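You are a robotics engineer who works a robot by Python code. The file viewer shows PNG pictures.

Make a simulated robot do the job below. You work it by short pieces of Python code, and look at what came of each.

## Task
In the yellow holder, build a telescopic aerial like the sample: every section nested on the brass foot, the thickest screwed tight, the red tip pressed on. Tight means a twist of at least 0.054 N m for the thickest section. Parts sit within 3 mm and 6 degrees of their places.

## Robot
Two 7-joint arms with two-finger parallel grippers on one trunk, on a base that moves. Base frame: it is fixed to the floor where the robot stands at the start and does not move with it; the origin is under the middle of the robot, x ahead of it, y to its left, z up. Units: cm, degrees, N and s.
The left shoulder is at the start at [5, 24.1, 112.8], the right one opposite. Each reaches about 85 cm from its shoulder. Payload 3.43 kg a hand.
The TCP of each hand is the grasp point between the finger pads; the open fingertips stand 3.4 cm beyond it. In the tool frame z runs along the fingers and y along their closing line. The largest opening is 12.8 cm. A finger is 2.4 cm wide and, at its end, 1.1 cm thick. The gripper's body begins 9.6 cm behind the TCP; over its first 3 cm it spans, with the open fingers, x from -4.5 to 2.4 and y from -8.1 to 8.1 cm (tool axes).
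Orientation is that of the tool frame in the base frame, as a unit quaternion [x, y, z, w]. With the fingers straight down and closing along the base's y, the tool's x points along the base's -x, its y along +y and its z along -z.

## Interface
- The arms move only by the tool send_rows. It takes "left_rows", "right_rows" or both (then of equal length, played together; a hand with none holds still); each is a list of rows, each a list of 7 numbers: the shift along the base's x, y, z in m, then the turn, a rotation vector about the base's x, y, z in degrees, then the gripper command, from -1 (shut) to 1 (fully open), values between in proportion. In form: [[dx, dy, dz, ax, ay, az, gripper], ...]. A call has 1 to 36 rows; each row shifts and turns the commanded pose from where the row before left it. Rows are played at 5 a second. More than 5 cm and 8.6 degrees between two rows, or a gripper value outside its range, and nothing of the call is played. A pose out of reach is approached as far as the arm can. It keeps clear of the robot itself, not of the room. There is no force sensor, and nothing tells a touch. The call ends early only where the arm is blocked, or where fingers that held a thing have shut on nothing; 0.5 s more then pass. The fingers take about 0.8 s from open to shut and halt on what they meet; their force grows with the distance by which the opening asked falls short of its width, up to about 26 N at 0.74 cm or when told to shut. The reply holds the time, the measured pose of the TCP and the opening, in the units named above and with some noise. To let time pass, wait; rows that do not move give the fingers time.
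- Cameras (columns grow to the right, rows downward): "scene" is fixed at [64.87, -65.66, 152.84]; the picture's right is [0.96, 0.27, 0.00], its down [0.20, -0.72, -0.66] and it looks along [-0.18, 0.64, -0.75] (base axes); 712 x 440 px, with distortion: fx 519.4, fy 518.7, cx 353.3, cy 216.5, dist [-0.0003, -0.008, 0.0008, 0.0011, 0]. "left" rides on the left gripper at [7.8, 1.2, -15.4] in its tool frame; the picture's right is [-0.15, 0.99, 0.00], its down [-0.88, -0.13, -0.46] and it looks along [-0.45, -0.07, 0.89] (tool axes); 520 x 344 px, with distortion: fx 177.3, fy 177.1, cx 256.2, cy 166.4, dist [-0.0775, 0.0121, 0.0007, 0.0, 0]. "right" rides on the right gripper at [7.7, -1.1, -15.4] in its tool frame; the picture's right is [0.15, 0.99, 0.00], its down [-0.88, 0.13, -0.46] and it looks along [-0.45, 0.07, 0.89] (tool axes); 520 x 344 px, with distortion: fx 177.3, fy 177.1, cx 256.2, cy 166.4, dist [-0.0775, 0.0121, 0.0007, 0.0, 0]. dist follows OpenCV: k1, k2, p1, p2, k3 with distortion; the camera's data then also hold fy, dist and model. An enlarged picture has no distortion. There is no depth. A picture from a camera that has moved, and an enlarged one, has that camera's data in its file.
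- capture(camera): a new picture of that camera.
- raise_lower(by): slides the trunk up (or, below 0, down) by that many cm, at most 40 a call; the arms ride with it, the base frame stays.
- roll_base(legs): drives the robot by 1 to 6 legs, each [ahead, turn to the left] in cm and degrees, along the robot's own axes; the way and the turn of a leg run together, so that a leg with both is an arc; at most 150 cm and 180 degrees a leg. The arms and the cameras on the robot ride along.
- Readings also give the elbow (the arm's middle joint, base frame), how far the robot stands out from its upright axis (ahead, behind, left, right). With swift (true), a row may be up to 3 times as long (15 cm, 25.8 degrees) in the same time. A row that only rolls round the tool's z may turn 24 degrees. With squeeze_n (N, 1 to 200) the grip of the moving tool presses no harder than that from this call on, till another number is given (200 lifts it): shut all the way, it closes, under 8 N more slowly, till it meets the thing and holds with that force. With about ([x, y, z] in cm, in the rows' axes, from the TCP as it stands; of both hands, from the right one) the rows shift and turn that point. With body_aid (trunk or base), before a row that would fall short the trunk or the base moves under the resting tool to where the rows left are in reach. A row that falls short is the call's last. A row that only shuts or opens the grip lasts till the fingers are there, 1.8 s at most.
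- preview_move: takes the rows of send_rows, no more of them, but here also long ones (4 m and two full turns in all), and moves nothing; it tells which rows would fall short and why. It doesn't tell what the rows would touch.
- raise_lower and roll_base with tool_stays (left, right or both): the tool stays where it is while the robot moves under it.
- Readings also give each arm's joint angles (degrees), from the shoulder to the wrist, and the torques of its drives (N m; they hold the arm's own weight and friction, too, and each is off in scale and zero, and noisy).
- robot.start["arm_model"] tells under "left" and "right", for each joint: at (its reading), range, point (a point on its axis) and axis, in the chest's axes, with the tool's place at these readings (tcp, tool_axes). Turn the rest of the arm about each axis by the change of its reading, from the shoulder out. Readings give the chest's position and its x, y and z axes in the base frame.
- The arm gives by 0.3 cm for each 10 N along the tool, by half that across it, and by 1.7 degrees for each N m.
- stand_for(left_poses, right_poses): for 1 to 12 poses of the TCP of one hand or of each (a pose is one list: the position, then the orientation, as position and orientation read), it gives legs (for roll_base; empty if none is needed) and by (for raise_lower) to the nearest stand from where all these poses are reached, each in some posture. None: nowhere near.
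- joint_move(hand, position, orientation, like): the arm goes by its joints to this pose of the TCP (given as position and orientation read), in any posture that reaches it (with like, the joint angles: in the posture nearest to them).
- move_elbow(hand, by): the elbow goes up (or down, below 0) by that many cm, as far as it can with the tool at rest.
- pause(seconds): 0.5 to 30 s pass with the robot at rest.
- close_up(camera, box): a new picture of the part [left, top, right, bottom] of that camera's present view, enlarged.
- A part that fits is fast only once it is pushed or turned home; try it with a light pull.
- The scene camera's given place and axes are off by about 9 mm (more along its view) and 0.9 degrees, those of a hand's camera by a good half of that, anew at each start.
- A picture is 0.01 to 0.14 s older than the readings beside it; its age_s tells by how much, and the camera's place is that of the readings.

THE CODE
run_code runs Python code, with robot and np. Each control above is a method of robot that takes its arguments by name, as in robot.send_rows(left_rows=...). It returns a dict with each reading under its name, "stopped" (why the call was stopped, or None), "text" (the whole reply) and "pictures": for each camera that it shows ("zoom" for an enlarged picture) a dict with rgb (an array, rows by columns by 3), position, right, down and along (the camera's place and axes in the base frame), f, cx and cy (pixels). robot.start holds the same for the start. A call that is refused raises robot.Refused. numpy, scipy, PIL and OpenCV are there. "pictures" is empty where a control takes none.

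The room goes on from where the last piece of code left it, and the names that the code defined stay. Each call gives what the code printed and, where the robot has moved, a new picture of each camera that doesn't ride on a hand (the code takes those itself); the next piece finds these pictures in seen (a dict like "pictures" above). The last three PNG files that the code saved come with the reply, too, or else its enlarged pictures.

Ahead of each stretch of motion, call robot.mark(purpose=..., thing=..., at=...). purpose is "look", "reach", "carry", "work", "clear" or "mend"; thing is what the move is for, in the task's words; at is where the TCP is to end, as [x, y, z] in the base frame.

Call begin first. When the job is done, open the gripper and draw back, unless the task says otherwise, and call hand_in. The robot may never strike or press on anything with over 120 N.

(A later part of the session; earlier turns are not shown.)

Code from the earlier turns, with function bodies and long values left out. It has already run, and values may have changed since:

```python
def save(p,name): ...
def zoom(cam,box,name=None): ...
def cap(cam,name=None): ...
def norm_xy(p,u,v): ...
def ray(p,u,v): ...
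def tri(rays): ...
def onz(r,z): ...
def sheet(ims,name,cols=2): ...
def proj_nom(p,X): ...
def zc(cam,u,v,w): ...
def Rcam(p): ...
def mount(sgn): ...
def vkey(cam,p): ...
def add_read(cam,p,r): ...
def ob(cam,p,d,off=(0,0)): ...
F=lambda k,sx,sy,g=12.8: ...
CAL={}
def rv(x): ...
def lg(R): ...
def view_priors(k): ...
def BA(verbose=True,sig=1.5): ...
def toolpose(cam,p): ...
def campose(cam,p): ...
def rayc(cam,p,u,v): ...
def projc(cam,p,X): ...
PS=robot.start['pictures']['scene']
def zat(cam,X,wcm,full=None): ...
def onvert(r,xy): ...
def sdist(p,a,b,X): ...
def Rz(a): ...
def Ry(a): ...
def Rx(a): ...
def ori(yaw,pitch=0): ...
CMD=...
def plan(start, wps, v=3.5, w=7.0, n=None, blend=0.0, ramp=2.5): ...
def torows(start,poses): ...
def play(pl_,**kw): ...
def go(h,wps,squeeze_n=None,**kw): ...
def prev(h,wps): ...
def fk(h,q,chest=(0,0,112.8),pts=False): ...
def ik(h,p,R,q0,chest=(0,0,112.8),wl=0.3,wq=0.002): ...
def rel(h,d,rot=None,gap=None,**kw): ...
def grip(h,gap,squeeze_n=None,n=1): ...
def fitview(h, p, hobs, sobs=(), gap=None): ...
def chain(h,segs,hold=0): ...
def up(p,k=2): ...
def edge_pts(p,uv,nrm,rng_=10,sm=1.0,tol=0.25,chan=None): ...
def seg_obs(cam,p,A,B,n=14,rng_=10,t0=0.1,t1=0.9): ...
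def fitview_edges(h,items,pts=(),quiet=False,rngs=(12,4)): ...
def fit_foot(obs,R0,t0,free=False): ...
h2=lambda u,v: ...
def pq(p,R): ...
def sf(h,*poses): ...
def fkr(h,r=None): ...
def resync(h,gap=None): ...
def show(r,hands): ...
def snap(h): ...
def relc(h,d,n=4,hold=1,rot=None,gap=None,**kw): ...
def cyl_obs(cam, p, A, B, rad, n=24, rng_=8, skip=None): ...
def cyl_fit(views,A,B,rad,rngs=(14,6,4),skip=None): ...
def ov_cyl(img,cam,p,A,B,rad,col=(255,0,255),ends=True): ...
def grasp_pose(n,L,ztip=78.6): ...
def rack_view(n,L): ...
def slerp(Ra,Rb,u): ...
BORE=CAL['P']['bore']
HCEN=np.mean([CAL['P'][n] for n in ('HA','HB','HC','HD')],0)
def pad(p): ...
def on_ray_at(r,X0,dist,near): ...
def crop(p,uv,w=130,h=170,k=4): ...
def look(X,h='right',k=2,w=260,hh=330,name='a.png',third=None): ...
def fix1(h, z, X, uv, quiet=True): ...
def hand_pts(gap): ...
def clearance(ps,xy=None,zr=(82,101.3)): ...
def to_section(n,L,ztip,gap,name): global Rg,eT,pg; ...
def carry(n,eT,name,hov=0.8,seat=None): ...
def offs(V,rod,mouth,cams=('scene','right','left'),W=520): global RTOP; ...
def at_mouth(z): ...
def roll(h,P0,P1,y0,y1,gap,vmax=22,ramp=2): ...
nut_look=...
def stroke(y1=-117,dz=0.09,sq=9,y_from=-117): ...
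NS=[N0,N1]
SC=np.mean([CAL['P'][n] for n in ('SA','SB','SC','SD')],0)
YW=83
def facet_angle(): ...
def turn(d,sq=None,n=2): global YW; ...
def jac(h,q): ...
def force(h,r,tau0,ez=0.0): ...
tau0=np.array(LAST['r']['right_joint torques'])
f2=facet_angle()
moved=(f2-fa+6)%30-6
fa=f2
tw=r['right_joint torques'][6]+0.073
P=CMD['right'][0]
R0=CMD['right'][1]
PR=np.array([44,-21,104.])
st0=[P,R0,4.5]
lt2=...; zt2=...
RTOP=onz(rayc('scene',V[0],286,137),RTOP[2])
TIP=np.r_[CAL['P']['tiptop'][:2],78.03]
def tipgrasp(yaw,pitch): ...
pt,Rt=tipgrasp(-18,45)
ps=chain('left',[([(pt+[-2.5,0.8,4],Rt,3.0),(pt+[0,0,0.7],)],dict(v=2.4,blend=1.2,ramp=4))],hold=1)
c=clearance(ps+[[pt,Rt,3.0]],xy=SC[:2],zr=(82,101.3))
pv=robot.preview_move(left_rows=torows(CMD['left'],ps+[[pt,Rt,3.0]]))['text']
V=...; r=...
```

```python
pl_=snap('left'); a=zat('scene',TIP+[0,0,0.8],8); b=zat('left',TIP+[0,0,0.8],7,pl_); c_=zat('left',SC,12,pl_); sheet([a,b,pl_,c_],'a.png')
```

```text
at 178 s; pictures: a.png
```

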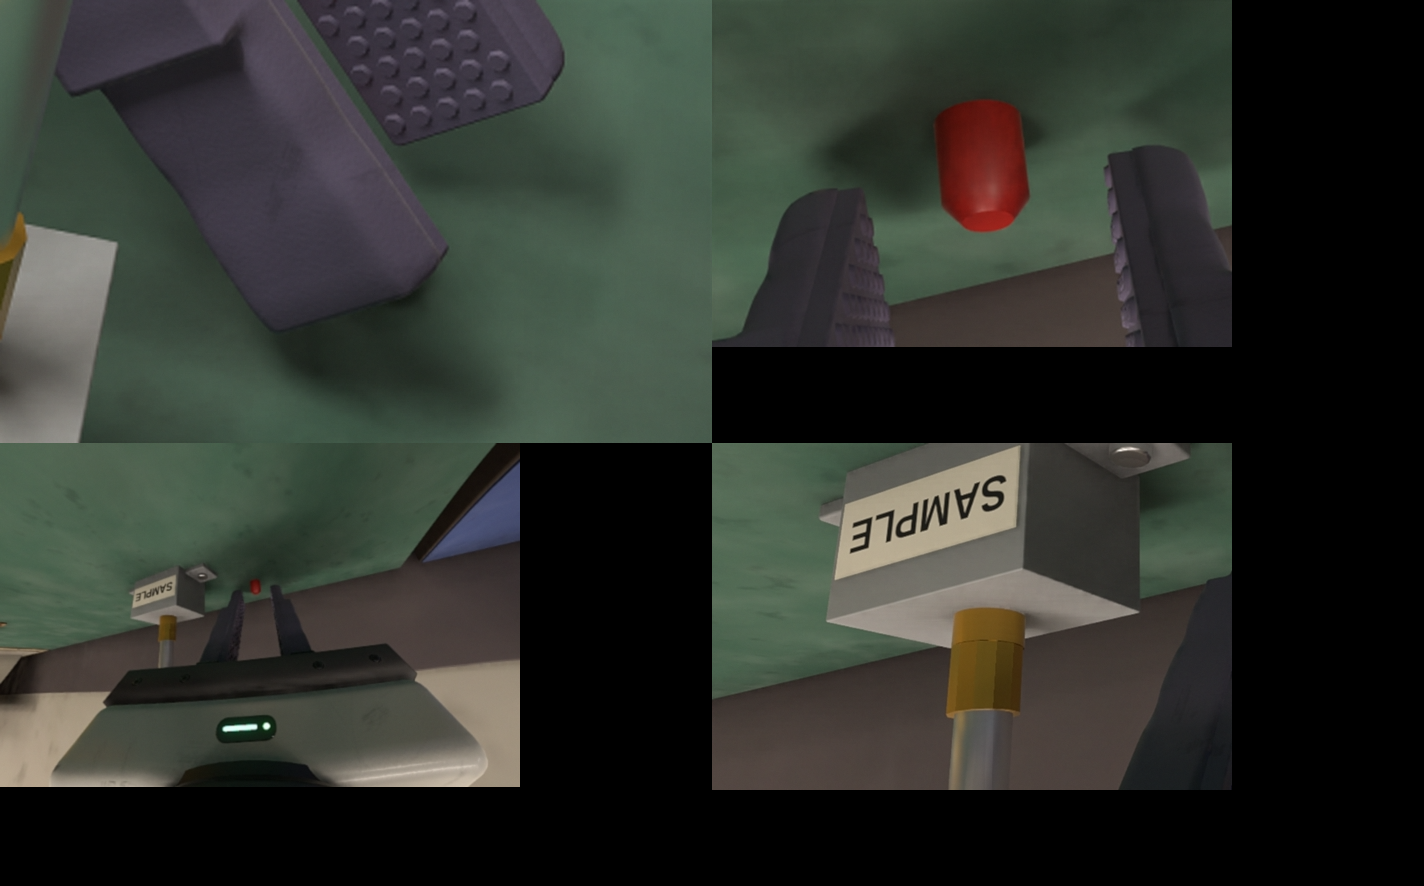

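```python
kk=vkey('left',pl_)
ob('left',c_,dict(SA=(1024,568),SB=(1140,611),SD=(827,621)),off=(712,443)); ob('left',b,{'tiptop':(987,221),F(kk,1,1,3.15):(1108,154),F(kk,1,-1,3.15):(863,188)},off=(712,0))
ob('scene',a,{F(kk,1,1,3.15):(399,146),F(kk,-1,1,3.15):(536,101)})
old=BORE.copy(); BA(False); print('bore shift',CAL['P']['bore']-old); BORE=CAL['P']['bore']; RTOP=RTOP+BORE-old
R,t=CAL['V'][kk]; TT_=CAL['P']['tiptop']; print(TT_,'act-cmd',t-CMD['left'][0]); cn=t+R@[1.17,0,3.4]; print('corner - tiptop (heading frame)',Rz(18)@(cn-TT_),cn)
```

```text
cost 61.7231567334036 n 291 rms 0.46753323553866055
bore shift [ 0.032  0.017 -0.005]
[75.124 19.393 79.493] act-cmd [-0.008  0.128 -0.119]
corner - tiptop (heading frame) [-0.115  0.044 -0.702] [75.028 19.47  78.79 ]
at 178 s; pictures: none, as the robot has not moved
```

```python
P=CMD['left'][0]+Rz(-18)@[0.1,-0.02,0]+[0,0,-0.65]
r=play({'left':chain('left',[([(P,Rt,2.2)],dict(n=3))],hold=1)+[[P,Rt,0]]},squeeze_n=7.5)
pl_=snap('left'); a=zat('scene',TIP+[0,0,0.8],8); TB=[230,125,285,161]; h0=zoom('left',TB); sheet([a,h0],'a.png')
R,t=toolpose('left',pl_); print(t+R@[1.17,0,3.4],R.T@(TT_-t))
```

```text
left t 179.8 cmd [73.624 19.782 81.49 ] read-cmd [-0.004 -0.042 -0.06 ] rot [-0.014 -0.13  -0.057] gap 1.16 stopped None
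   q [99.5, 31.1, -117.6, 67.7, -93.4, 29.9, -152.4] tau [14.37, 0.98, 6.33, -2.33, -0.33, -0.38, 0.13] elbow [32.31, 38.39, 106.61] chest z 102.82
   fk-cmd [-0.165  0.118 -0.141] [ 0.03  -0.118 -0.04 ]
[75.09  19.325 78.135] [0.201 0.076 2.449]
at 180 s; pictures: scene, a.png
```

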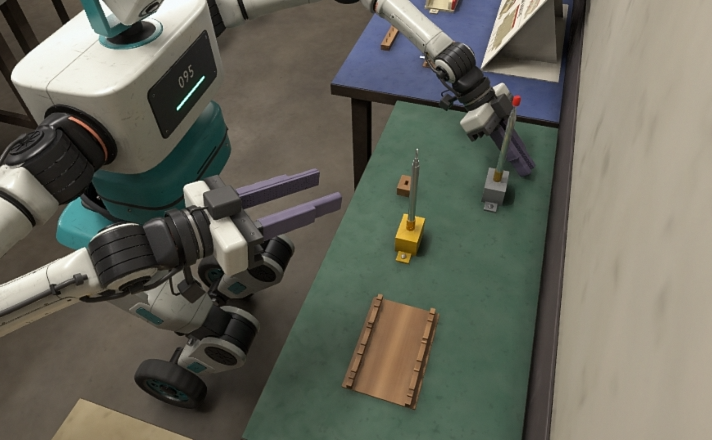

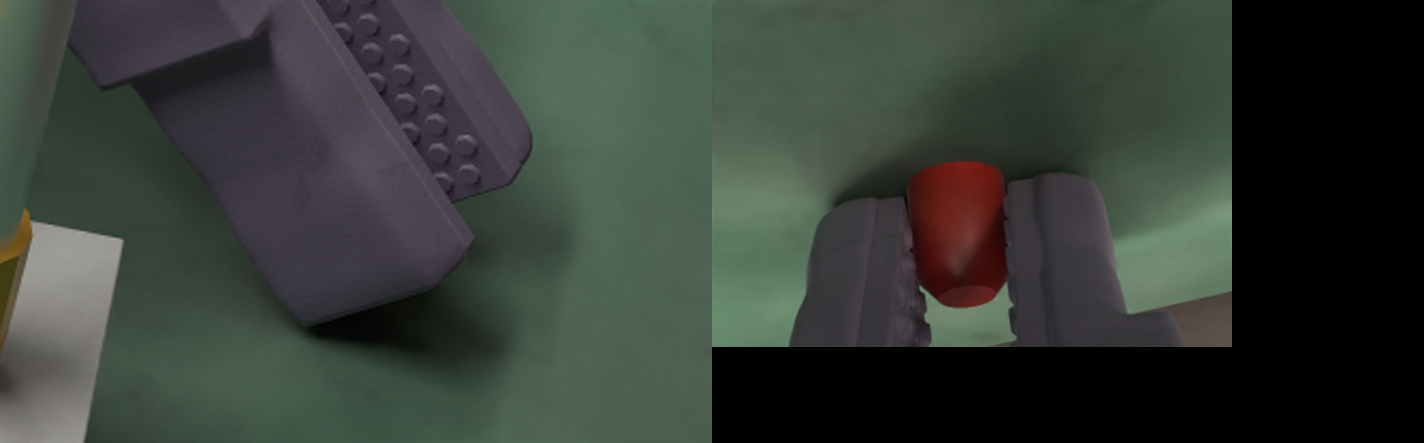

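```python
bT=np.array([1.23,0,3.48]); Ph=RTOP+[0,0,0.8]-Rt@bT; P=CMD['left'][0]
ps=[list(CMD['left'])]+chain('left',[([(P+[-0.5,0.3,3],),([61,19,97],),(Ph+[0.5,3,2],),(Ph+[0,0,1.3],),(Ph,)],dict(v=2.4,blend=1.5,ramp=5))],hold=1)
c=clearance(ps,xy=SC[:2],zr=(82,101.3)); c2=clearance(ps,zr=(82,100.62)); pv=robot.preview_move(left_rows=torows(CMD['left'],ps))['text']; print(len(ps),pv,c,c2)
if pv.startswith('every') and c.min()>2.5 and c2.min()>0.8:
    robot.mark(purpose='carry',thing='red tip',at=[float(x) for x in Ph-[0,0,0.8]])
    r=play({'left':ps},squeeze_n=20); tauL=[np.array(r['left_joint torques'])]
    V=look(RTOP+[0,0,0.5],h='left',third='right'); h1=zoom('left',TB); sheet([h0,h1],'b.png')
```

```text
28 every row is in reach [ 3.7  3.8  3.9  4.2  5.   6.   6.2  5.8  5.6  5.8  6.4  6.8  7.   7.1  7.1  7.3  8.1  9.3 10.8 12.5 14.3 16.3 17.8 19.1 19.8 19.8 19.8 19.8] [20.5 20.6 20.6 20.6 20.3 19.9 19.3 18.7 18.2 17.9 17.8 17.5 16.9 16.  14.8 13.9 13.1 11.2  9.2  7.1  5.2  3.6  2.4  2.2  1.7  1.1  0.9  0.9]
left t 185.5 cmd [ 54.395  -4.144 104.748] read-cmd [ 0.035 -0.066 -0.248] rot [-0.014 -0.13  -0.057] gap 1.11 stopped None
   q [132.1, 12.7, -106.0, 93.2, -90.3, 61.3, -112.7] tau [9.92, 2.88, 5.45, -4.36, -0.86, -0.14, 0.08] elbow [28.04, 29.42, 122.91] chest z 102.66
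   fk-cmd [ 0.007 -0.071 -0.281] [-0.034 -0.093 -0.001]
at 186 s; pictures: scene, a.png, b.png
```

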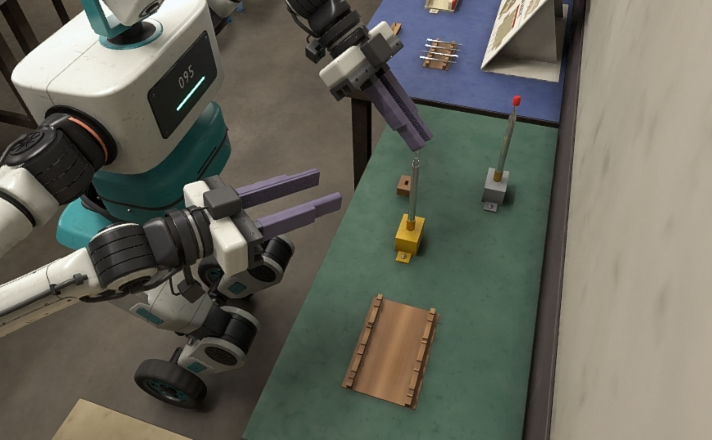

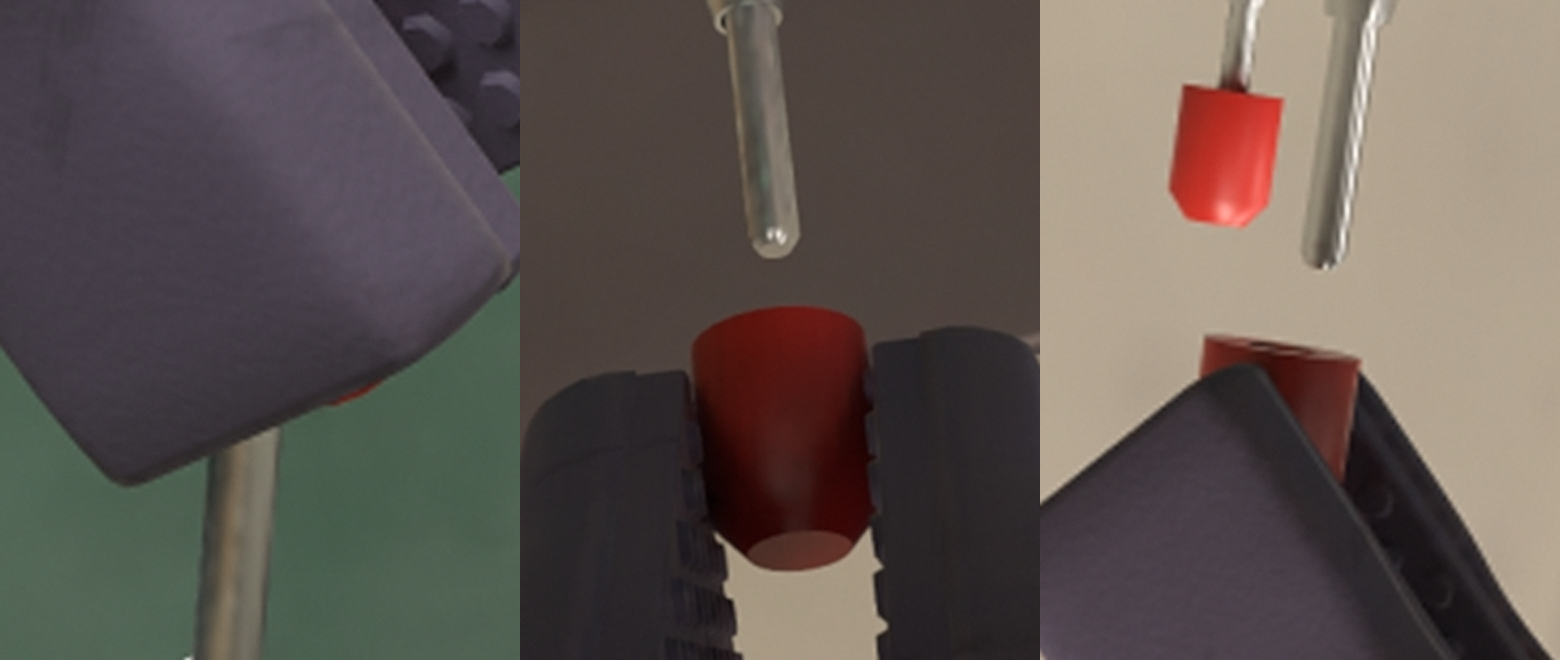

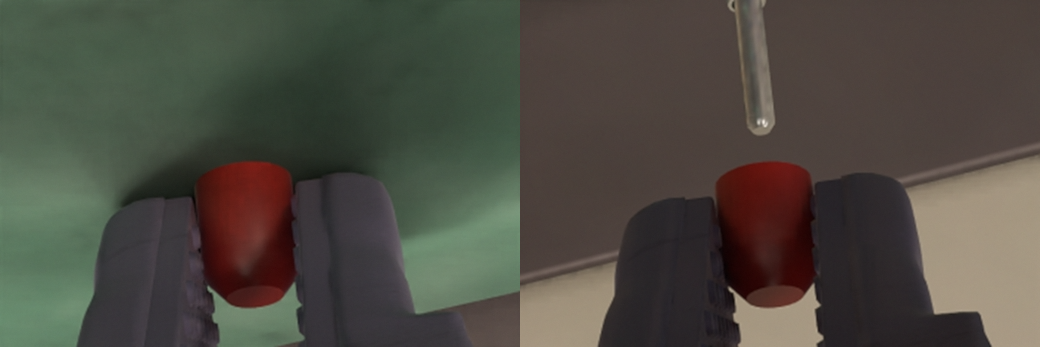

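```python
def tipoff(V,rod,bot,top=None):
    cams=('scene','left','right')
    for i in (1,2): fix1(cams[i],V[i],RTOP,(rod[i-1][0]-520*i,rod[i-1][1]))
    M,e=tri([rayc(cams[i],V[i],bot[i-1][0]-520*i,bot[i-1][1]) for i in (1,2)]); print('tip bottom - rod',M-RTOP,np.round(e,3))
    if top:
        T=on_ray_at(rayc('left',V[1],top[0]-520,top[1]),M,1.48,M+[0,0,1.48]); print('tip axis',T-M)
    return M
M=tipoff(V,[(775,251),(1324,268)],[(778,344),(1283,347)],(799,551)); d=RTOP-M
r=relc('left',[0.9*d[0],0.9*d[1],d[2]+0.25],n=3,hold=0); tauL.append(np.array(r['left_joint torques']))
V=look(RTOP+[0,0,0.5],h='left',third='right')
```

```text
tip bottom - rod [ 0.175 -0.122  0.609] [0.011 0.011]
tip axis [ 0.086 -0.041  1.477]
left t 186.3 cmd [ 54.237  -4.034 104.388] read-cmd [ 0.113 -0.076 -0.298] rot [ 0.09  -0.147 -0.013] gap 1.11 stopped None
   q [132.1, 13.0, -106.2, 94.1, -90.7, 61.1, -112.1] tau [10.39, 3.98, 5.4, -4.13, -0.92, -0.14, 0.1] elbow [28.44, 28.98, 122.95] chest z 102.66
   fk-cmd [-0.029 -0.069 -0.24 ] [ 0.016 -0.086 -0.076]
at 186 s; pictures: scene, a.png
```

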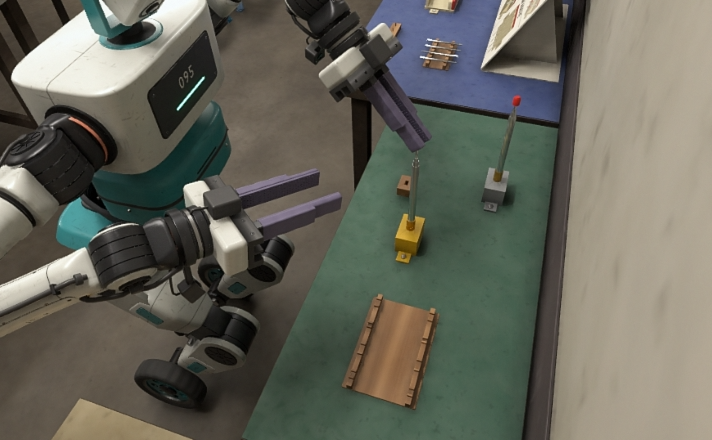

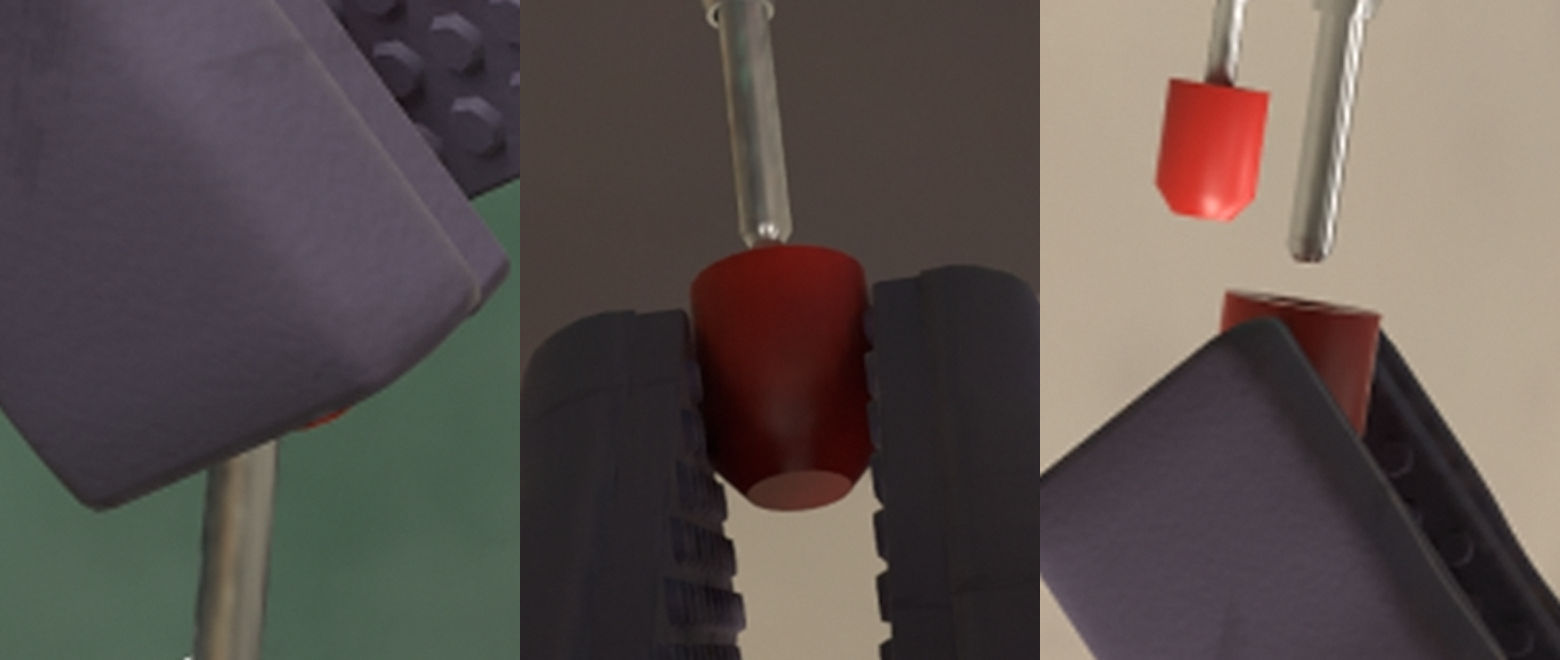

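```python
M=tipoff(V,[(767,244),(1310,262)],[(777.5,283),(1304,303)]); d=RTOP-M
robot.mark(purpose='work',thing='red tip',at=[float(x) for x in CMD['left'][0]+d-[0,0,0.9]])
r=relc('left',[0.7*d[0],0.7*d[1],d[2]-0.3],n=2,hold=0); tau0=np.mean(tauL,0); print('force',force('left',r,tau0,3.4))
V=look(RTOP+[0,0,-0.3],h='left',third='right')
```

```text
tip bottom - rod [0.022 0.036 0.301] [0.005 0.005]
left t 187.2 cmd [ 54.221  -4.059 103.787] read-cmd [ 0.089 -0.041 -0.027] rot [ 0.047 -0.14   0.091] gap 1.11 stopped None
   q [131.8, 13.1, -106.6, 95.0, -91.7, 60.7, -111.0] tau [8.6, 3.45, 4.28, -2.96, -0.46, -0.04, 0.17] elbow [28.16, 29.62, 122.5] chest z 102.66
   fk-cmd [-0.079 -0.002 -0.228] [ 0.028 -0.214 -0.026]
force [ 0.37  -0.404 -3.529]
at 187 s; pictures: scene, a.png
```

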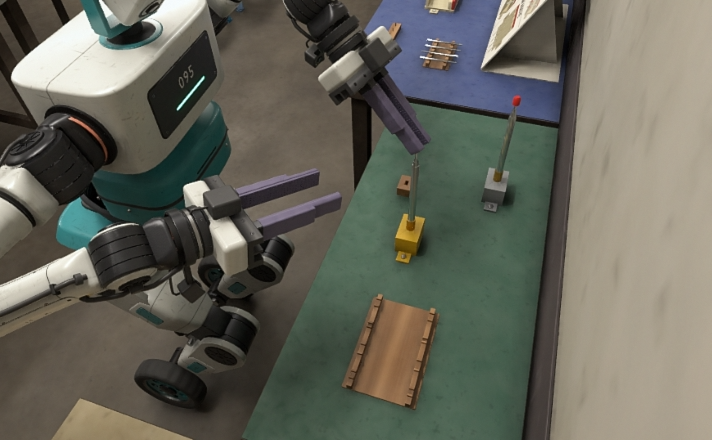

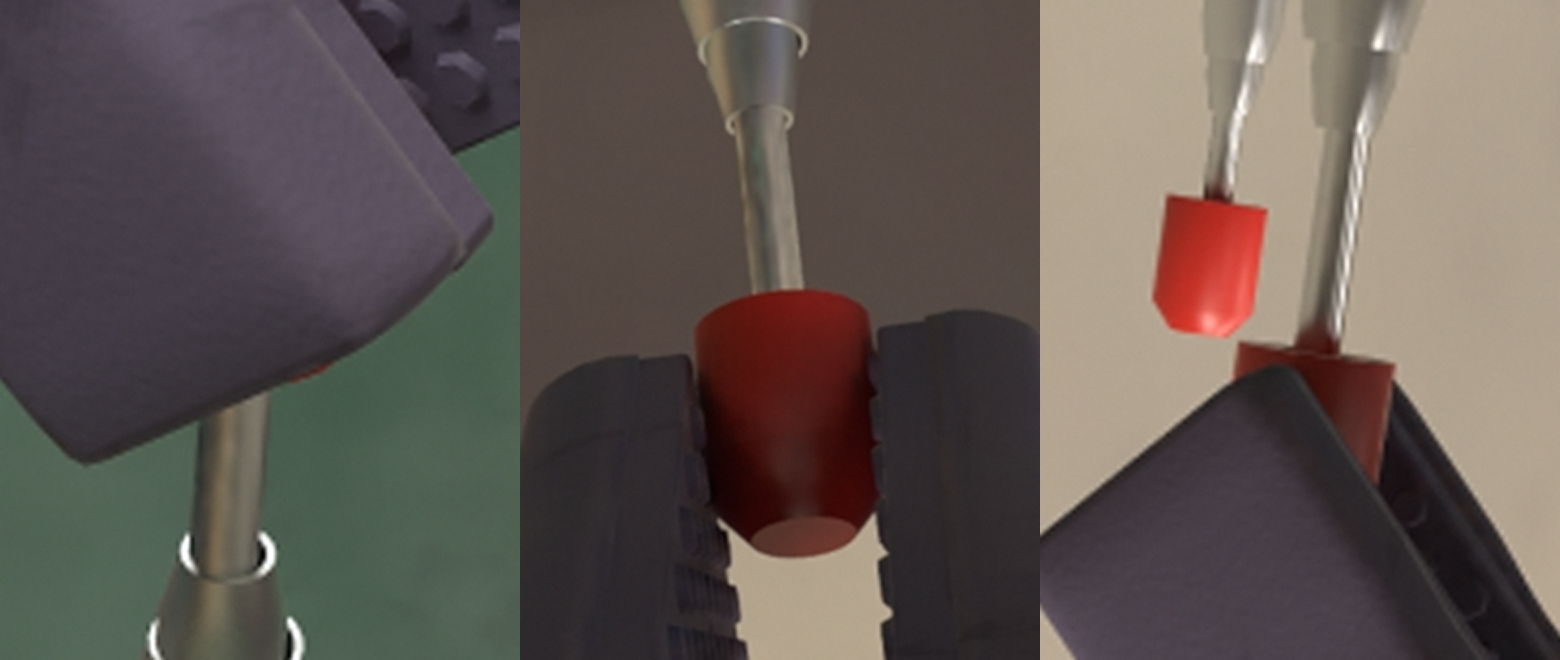

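```python
r=relc('left',[0.02,0,-0.4],n=3,hold=0,squeeze_n=200); print('force',force('left',r,tau0,3.4))
V=look(RTOP+[0,0,-0.3],h='left',third='right')
```

```text
left t 188.1 cmd [ 54.241  -4.059 103.387] read-cmd [-0.041 -0.031  0.183] rot [-0.114 -0.48   0.052] gap 1.11 stopped None
   q [131.7, 13.1, -106.8, 95.3, -92.2, 60.4, -110.5] tau [7.42, 2.86, 3.13, -2.55, 0.18, 0.07, 0.12] elbow [28.16, 29.62, 122.5] chest z 102.66
   fk-cmd [-0.088 -0.032 -0.016] [-0.065 -0.39  -0.035]
force [ 0.669 -0.668 -6.848]
at 188 s; pictures: scene, a.png
```

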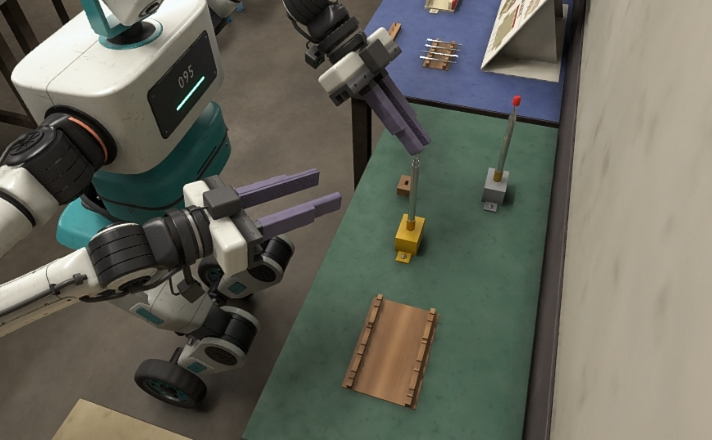

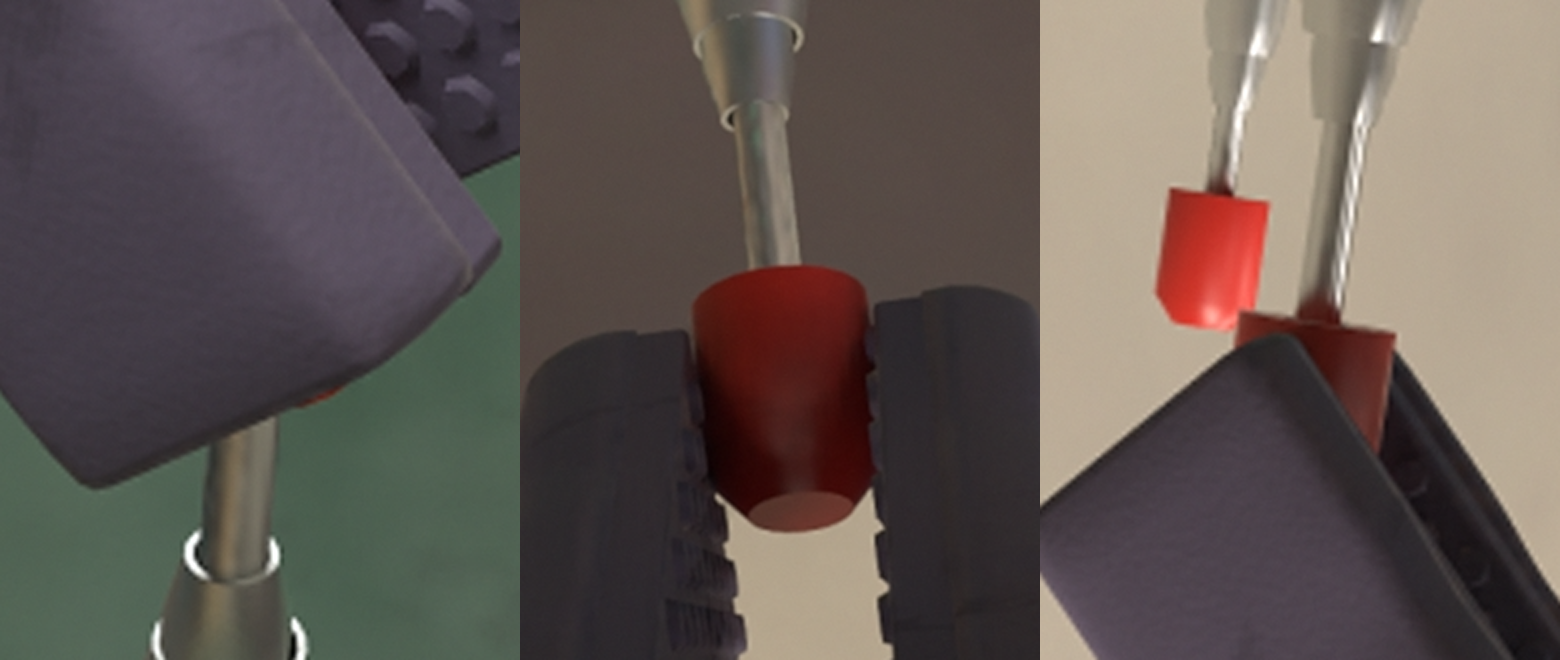

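```python
r=relc('left',[0.0,0,-0.6],n=4,hold=0); print('force',force('left',r,tau0,3.4))
V=look(RTOP+[0,0,-0.3],h='left',third='right'); h1=zoom('left',TB); sheet([h0,h1],'b.png')
```

```text
left t 189.1 cmd [ 54.241  -4.059 102.787] read-cmd [0.029 0.159 0.223] rot [-0.262 -0.457  0.113] gap 1.11 stopped None
   q [132.1, 13.1, -108.2, 96.1, -92.5, 59.1, -109.5] tau [7.18, 1.98, 3.03, -2.23, 0.33, 0.14, 0.13] elbow [27.96, 29.52, 123.02] chest z 102.69
   fk-cmd [0.082 0.174 0.009] [-0.125 -0.461  0.059]
force [ 0.127 -0.517 -7.384]
at 189 s; pictures: scene, a.png, b.png
```

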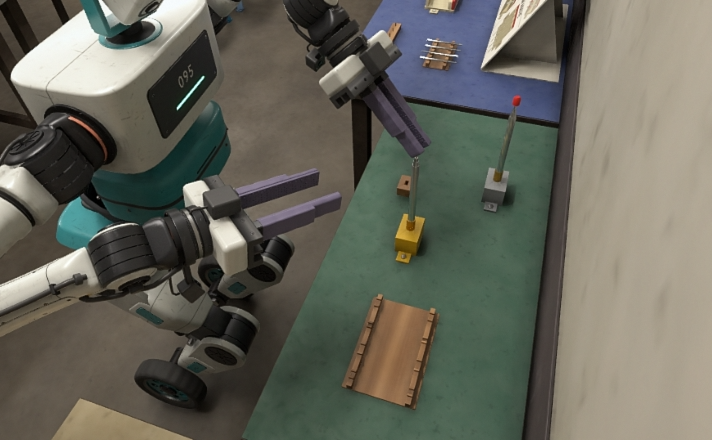

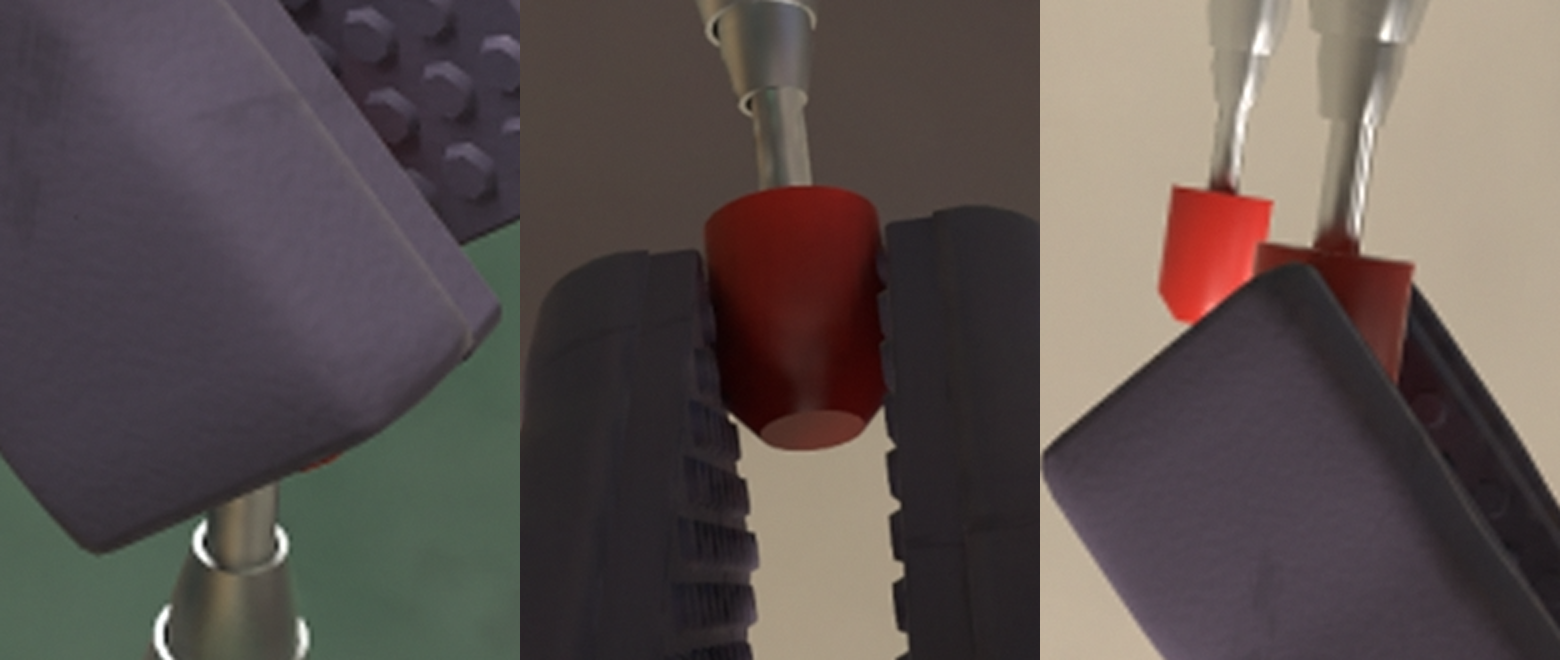

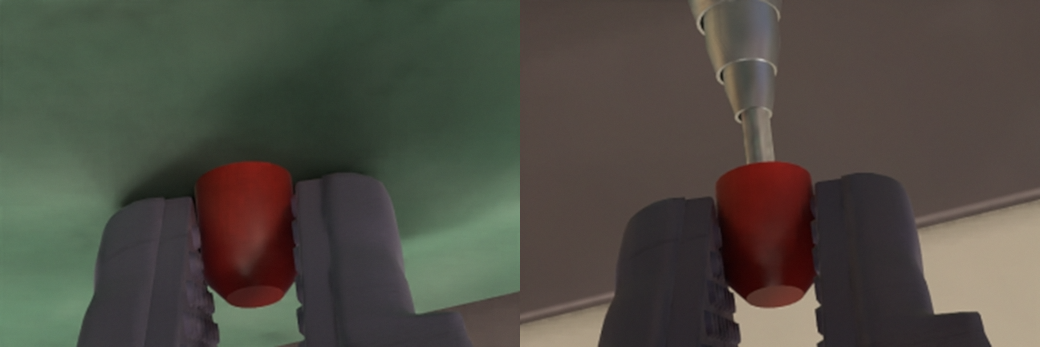

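```python
r=relc('left',[-0.03,-0.06,-0.4],n=3,hold=1); print('force',force('left',r,tau0,3.4))
V=look(RTOP+[0,0,-0.3],h='left',third='right'); h1=zoom('left',TB); sheet([h0,h1],'b.png')
```

```text
left t 190.0 cmd [ 54.211  -4.119 102.387] read-cmd [ 0.059 -0.051  0.593] rot [-0.299 -0.969  0.003] gap 1.11 stopped None
   q [132.0, 12.9, -108.3, 96.2, -93.2, 58.8, -108.8] tau [5.08, 2.35, 1.23, -0.96, 1.32, 0.33, 0.13] elbow [28.26, 29.14, 122.75] chest z 102.7
   fk-cmd [0.158 0.065 0.36 ] [-0.354 -0.847  0.076]
force [  0.098  -0.609 -12.599]
at 190 s; pictures: scene, a.png, b.png
```

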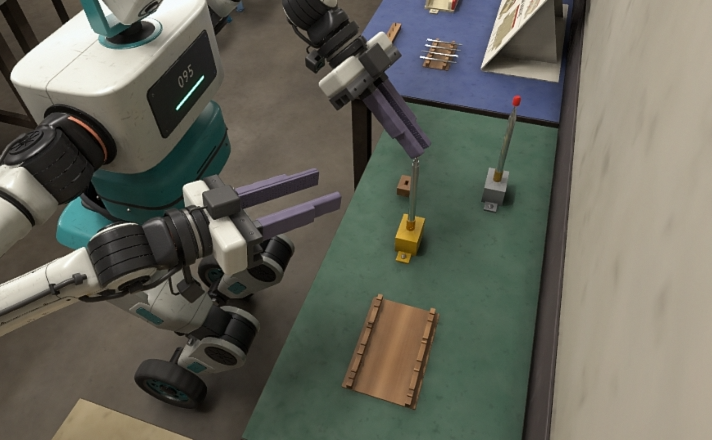

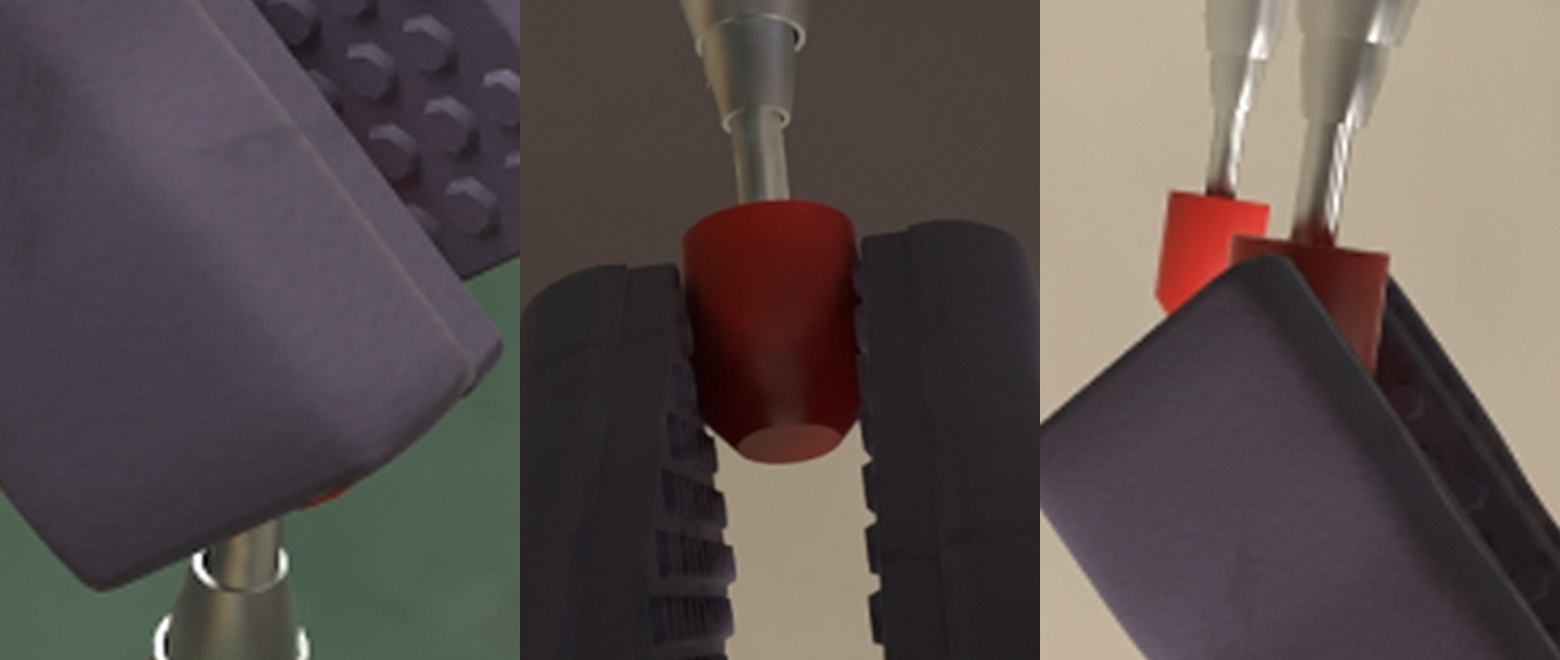

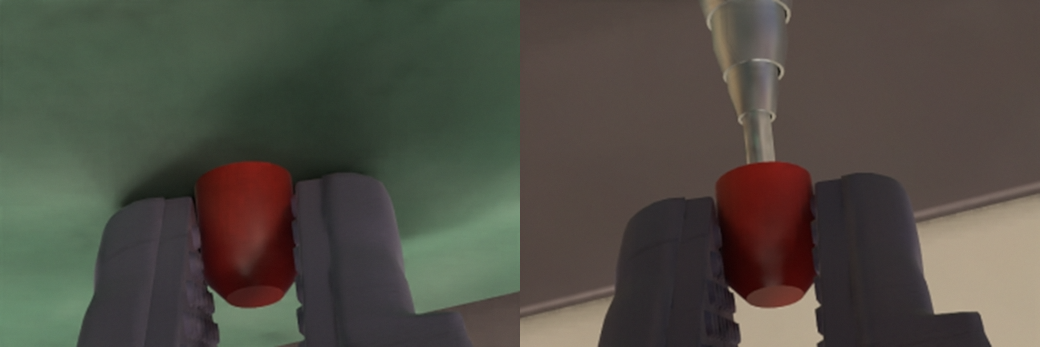

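```python
robot.mark(purpose='work',thing='red tip',at=[float(x) for x in CMD['left'][0]+[0.05,0.03,1.1]])
r=relc('left',[0.05,0.03,1.1],n=4,hold=0); print('force',force('left',r,tau0,3.4))
V=look(RTOP+[0,0,-0.3],h='left',third='right')
```

```text
left t 191.0 cmd [ 54.261  -4.089 103.487] read-cmd [ 0.239  0.129 -0.347] rot [ 0.009  0.017 -0.047] gap 1.11 stopped None
   q [131.9, 12.9, -107.7, 95.0, -91.5, 59.7, -110.9] tau [9.86, 3.11, 5.63, -4.27, -0.97, -0.08, 0.1] elbow [28.44, 29.11, 122.65] chest z 102.68
   fk-cmd [ 0.228  0.148 -0.437] [ 0.096  0.009 -0.025]
force [-0.203  0.156  0.384]
at 191 s; pictures: scene, a.png
```

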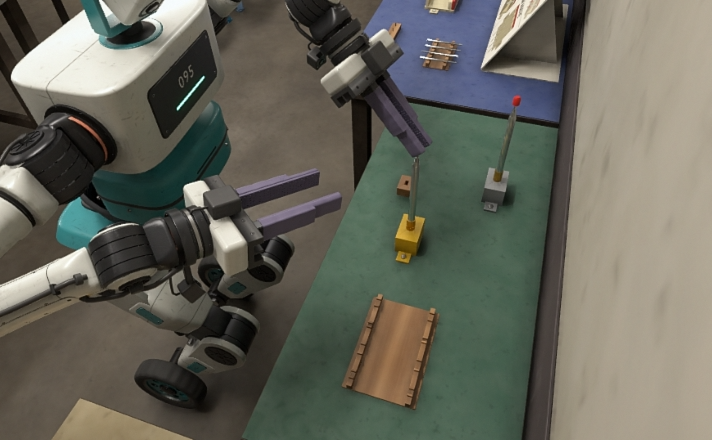

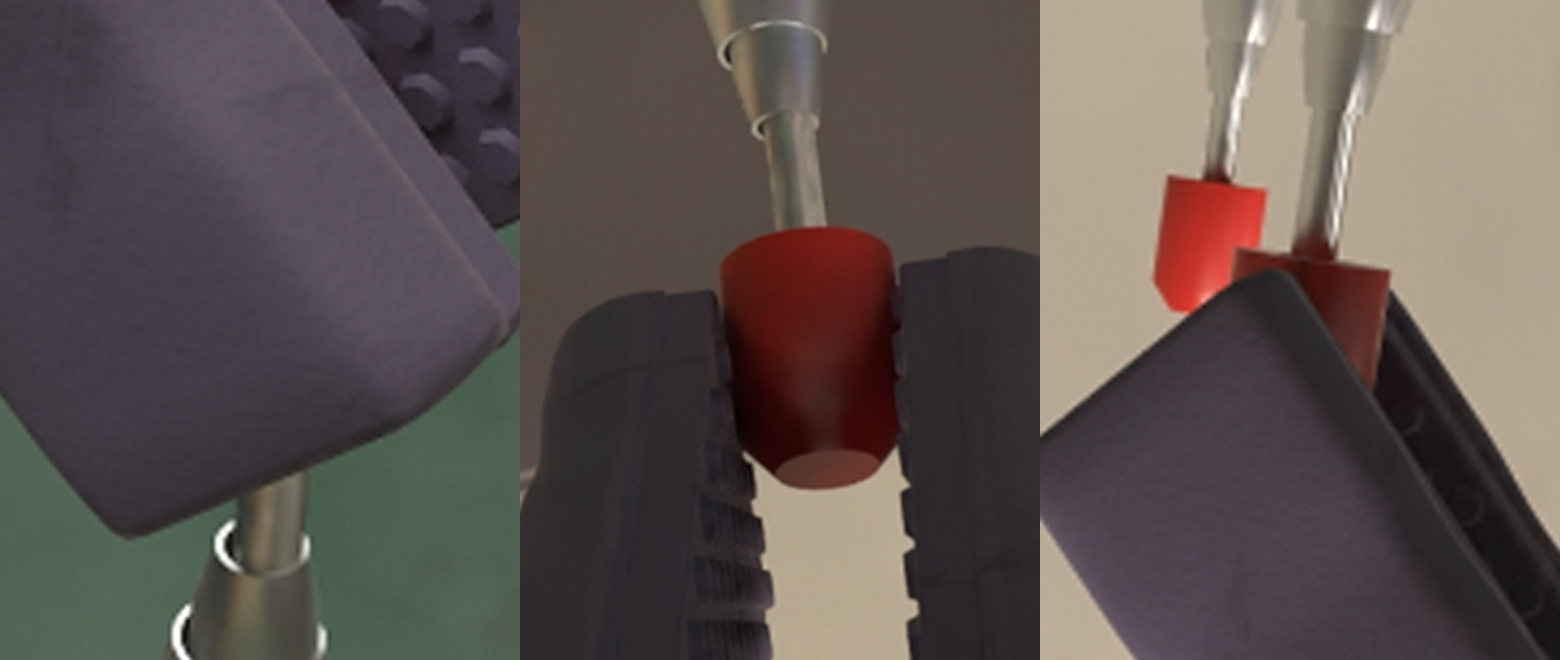

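```python
robot.mark(purpose='work',thing='red tip',at=[float(x) for x in CMD['left'][0]+[-0.1,-0.05,-0.35]])
r=relc('left',[-0.1,-0.05,-0.35],n=2,hold=0); print('force',force('left',r,tau0,3.4))
V=look(RTOP+[0,0,-0.3],h='left',third='right')
```

```text
left t 191.7 cmd [ 54.161  -4.139 103.137] read-cmd [ 0.209  0.059 -0.147] rot [ 0.047 -0.14   0.091] gap 1.11 stopped None
   q [132.0, 12.7, -107.8, 95.5, -91.9, 59.6, -110.1] tau [10.8, 3.06, 5.59, -4.0, -0.89, -0.08, 0.08] elbow [28.25, 28.96, 122.81] chest z 102.69
   fk-cmd [ 0.119  0.032 -0.245] [ 0.101 -0.136 -0.044]
force [-0.909  0.438  0.622]
at 192 s; pictures: scene, a.png
```

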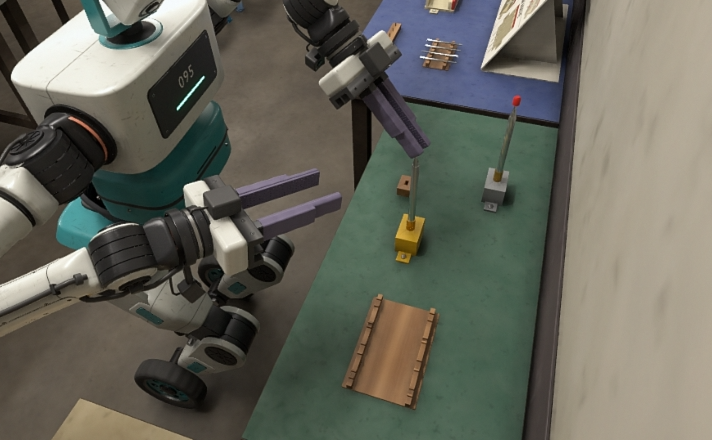

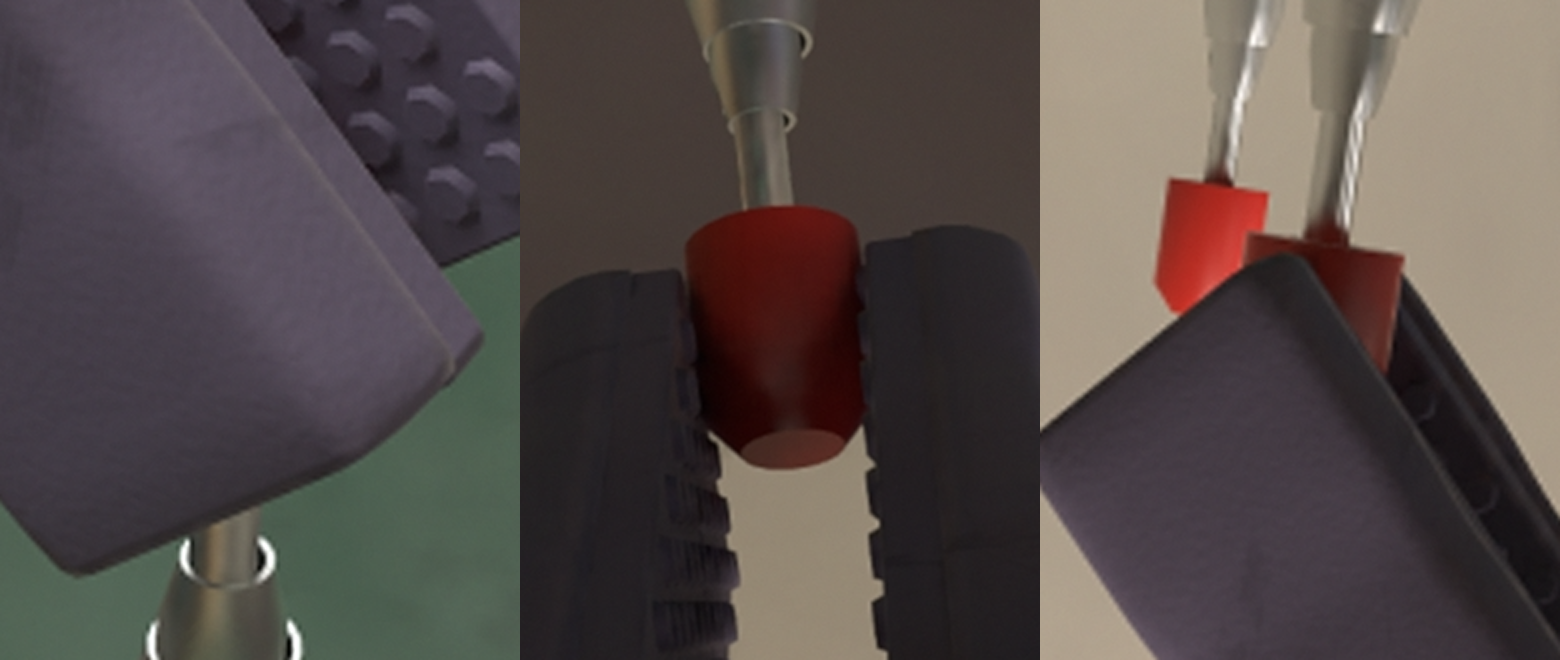

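```python
P=CMD['left'][0]; st0=[P,Rt,5.0]; PE=np.array([47,8,109.])
ps=[st0]+plan(st0,[(P-4.5*Rt[:,2],),(PE,)],v=2.2,blend=1.2,ramp=4)
c2=clearance(ps,zr=(82,101.3)); pv=robot.preview_move(left_rows=torows(CMD['left'],ps))['text']; print(len(ps),pv,c2)
if pv.startswith('every') and c2.min()>2:
    robot.mark(purpose='clear',thing='red tip',at=[float(x) for x in PE])
    r=play({'left':ps})
    fa_=zat('scene',BORE+[0,0,15.6],8); fs_=zat('scene',np.r_[SC[:2],BORE[2]+15.6],8); fb_=zat('scene',HCEN+[0,0,1],9); pr_=snap('right'); fr_=zat('right',BORE+[0,0,15.6],8,pr_)
    sheet([fa_,fs_,fb_,fr_],'a.png'); print(facet_angle())
    now=cap('scene'); sheet([PS,now],'b.png')
```

```text
13 every row is in reach [ 2.4  2.4  2.4  2.8  3.7  4.8  5.9  7.1  8.7 10.2 11.3 12.  12.3]
left t 195.1 cmd [ 47.   8. 109.] read-cmd [ 0.21 -0.07 -0.13] rot [ 0.046 -0.033 -0.168] gap 5.02 stopped None
   q [142.5, 37.3, -103.2, 114.4, -83.5, 67.8, -117.9] tau [8.14, 0.3, 5.24, -4.41, -0.88, -0.11, 0.12] elbow [21.16, 41.17, 123.08] chest z 102.64
   fk-cmd [ 0.081  0.064 -0.211] [ 0.043 -0.113 -0.03 ]
0.3
at 195 s; pictures: scene, a.png, b.png
```

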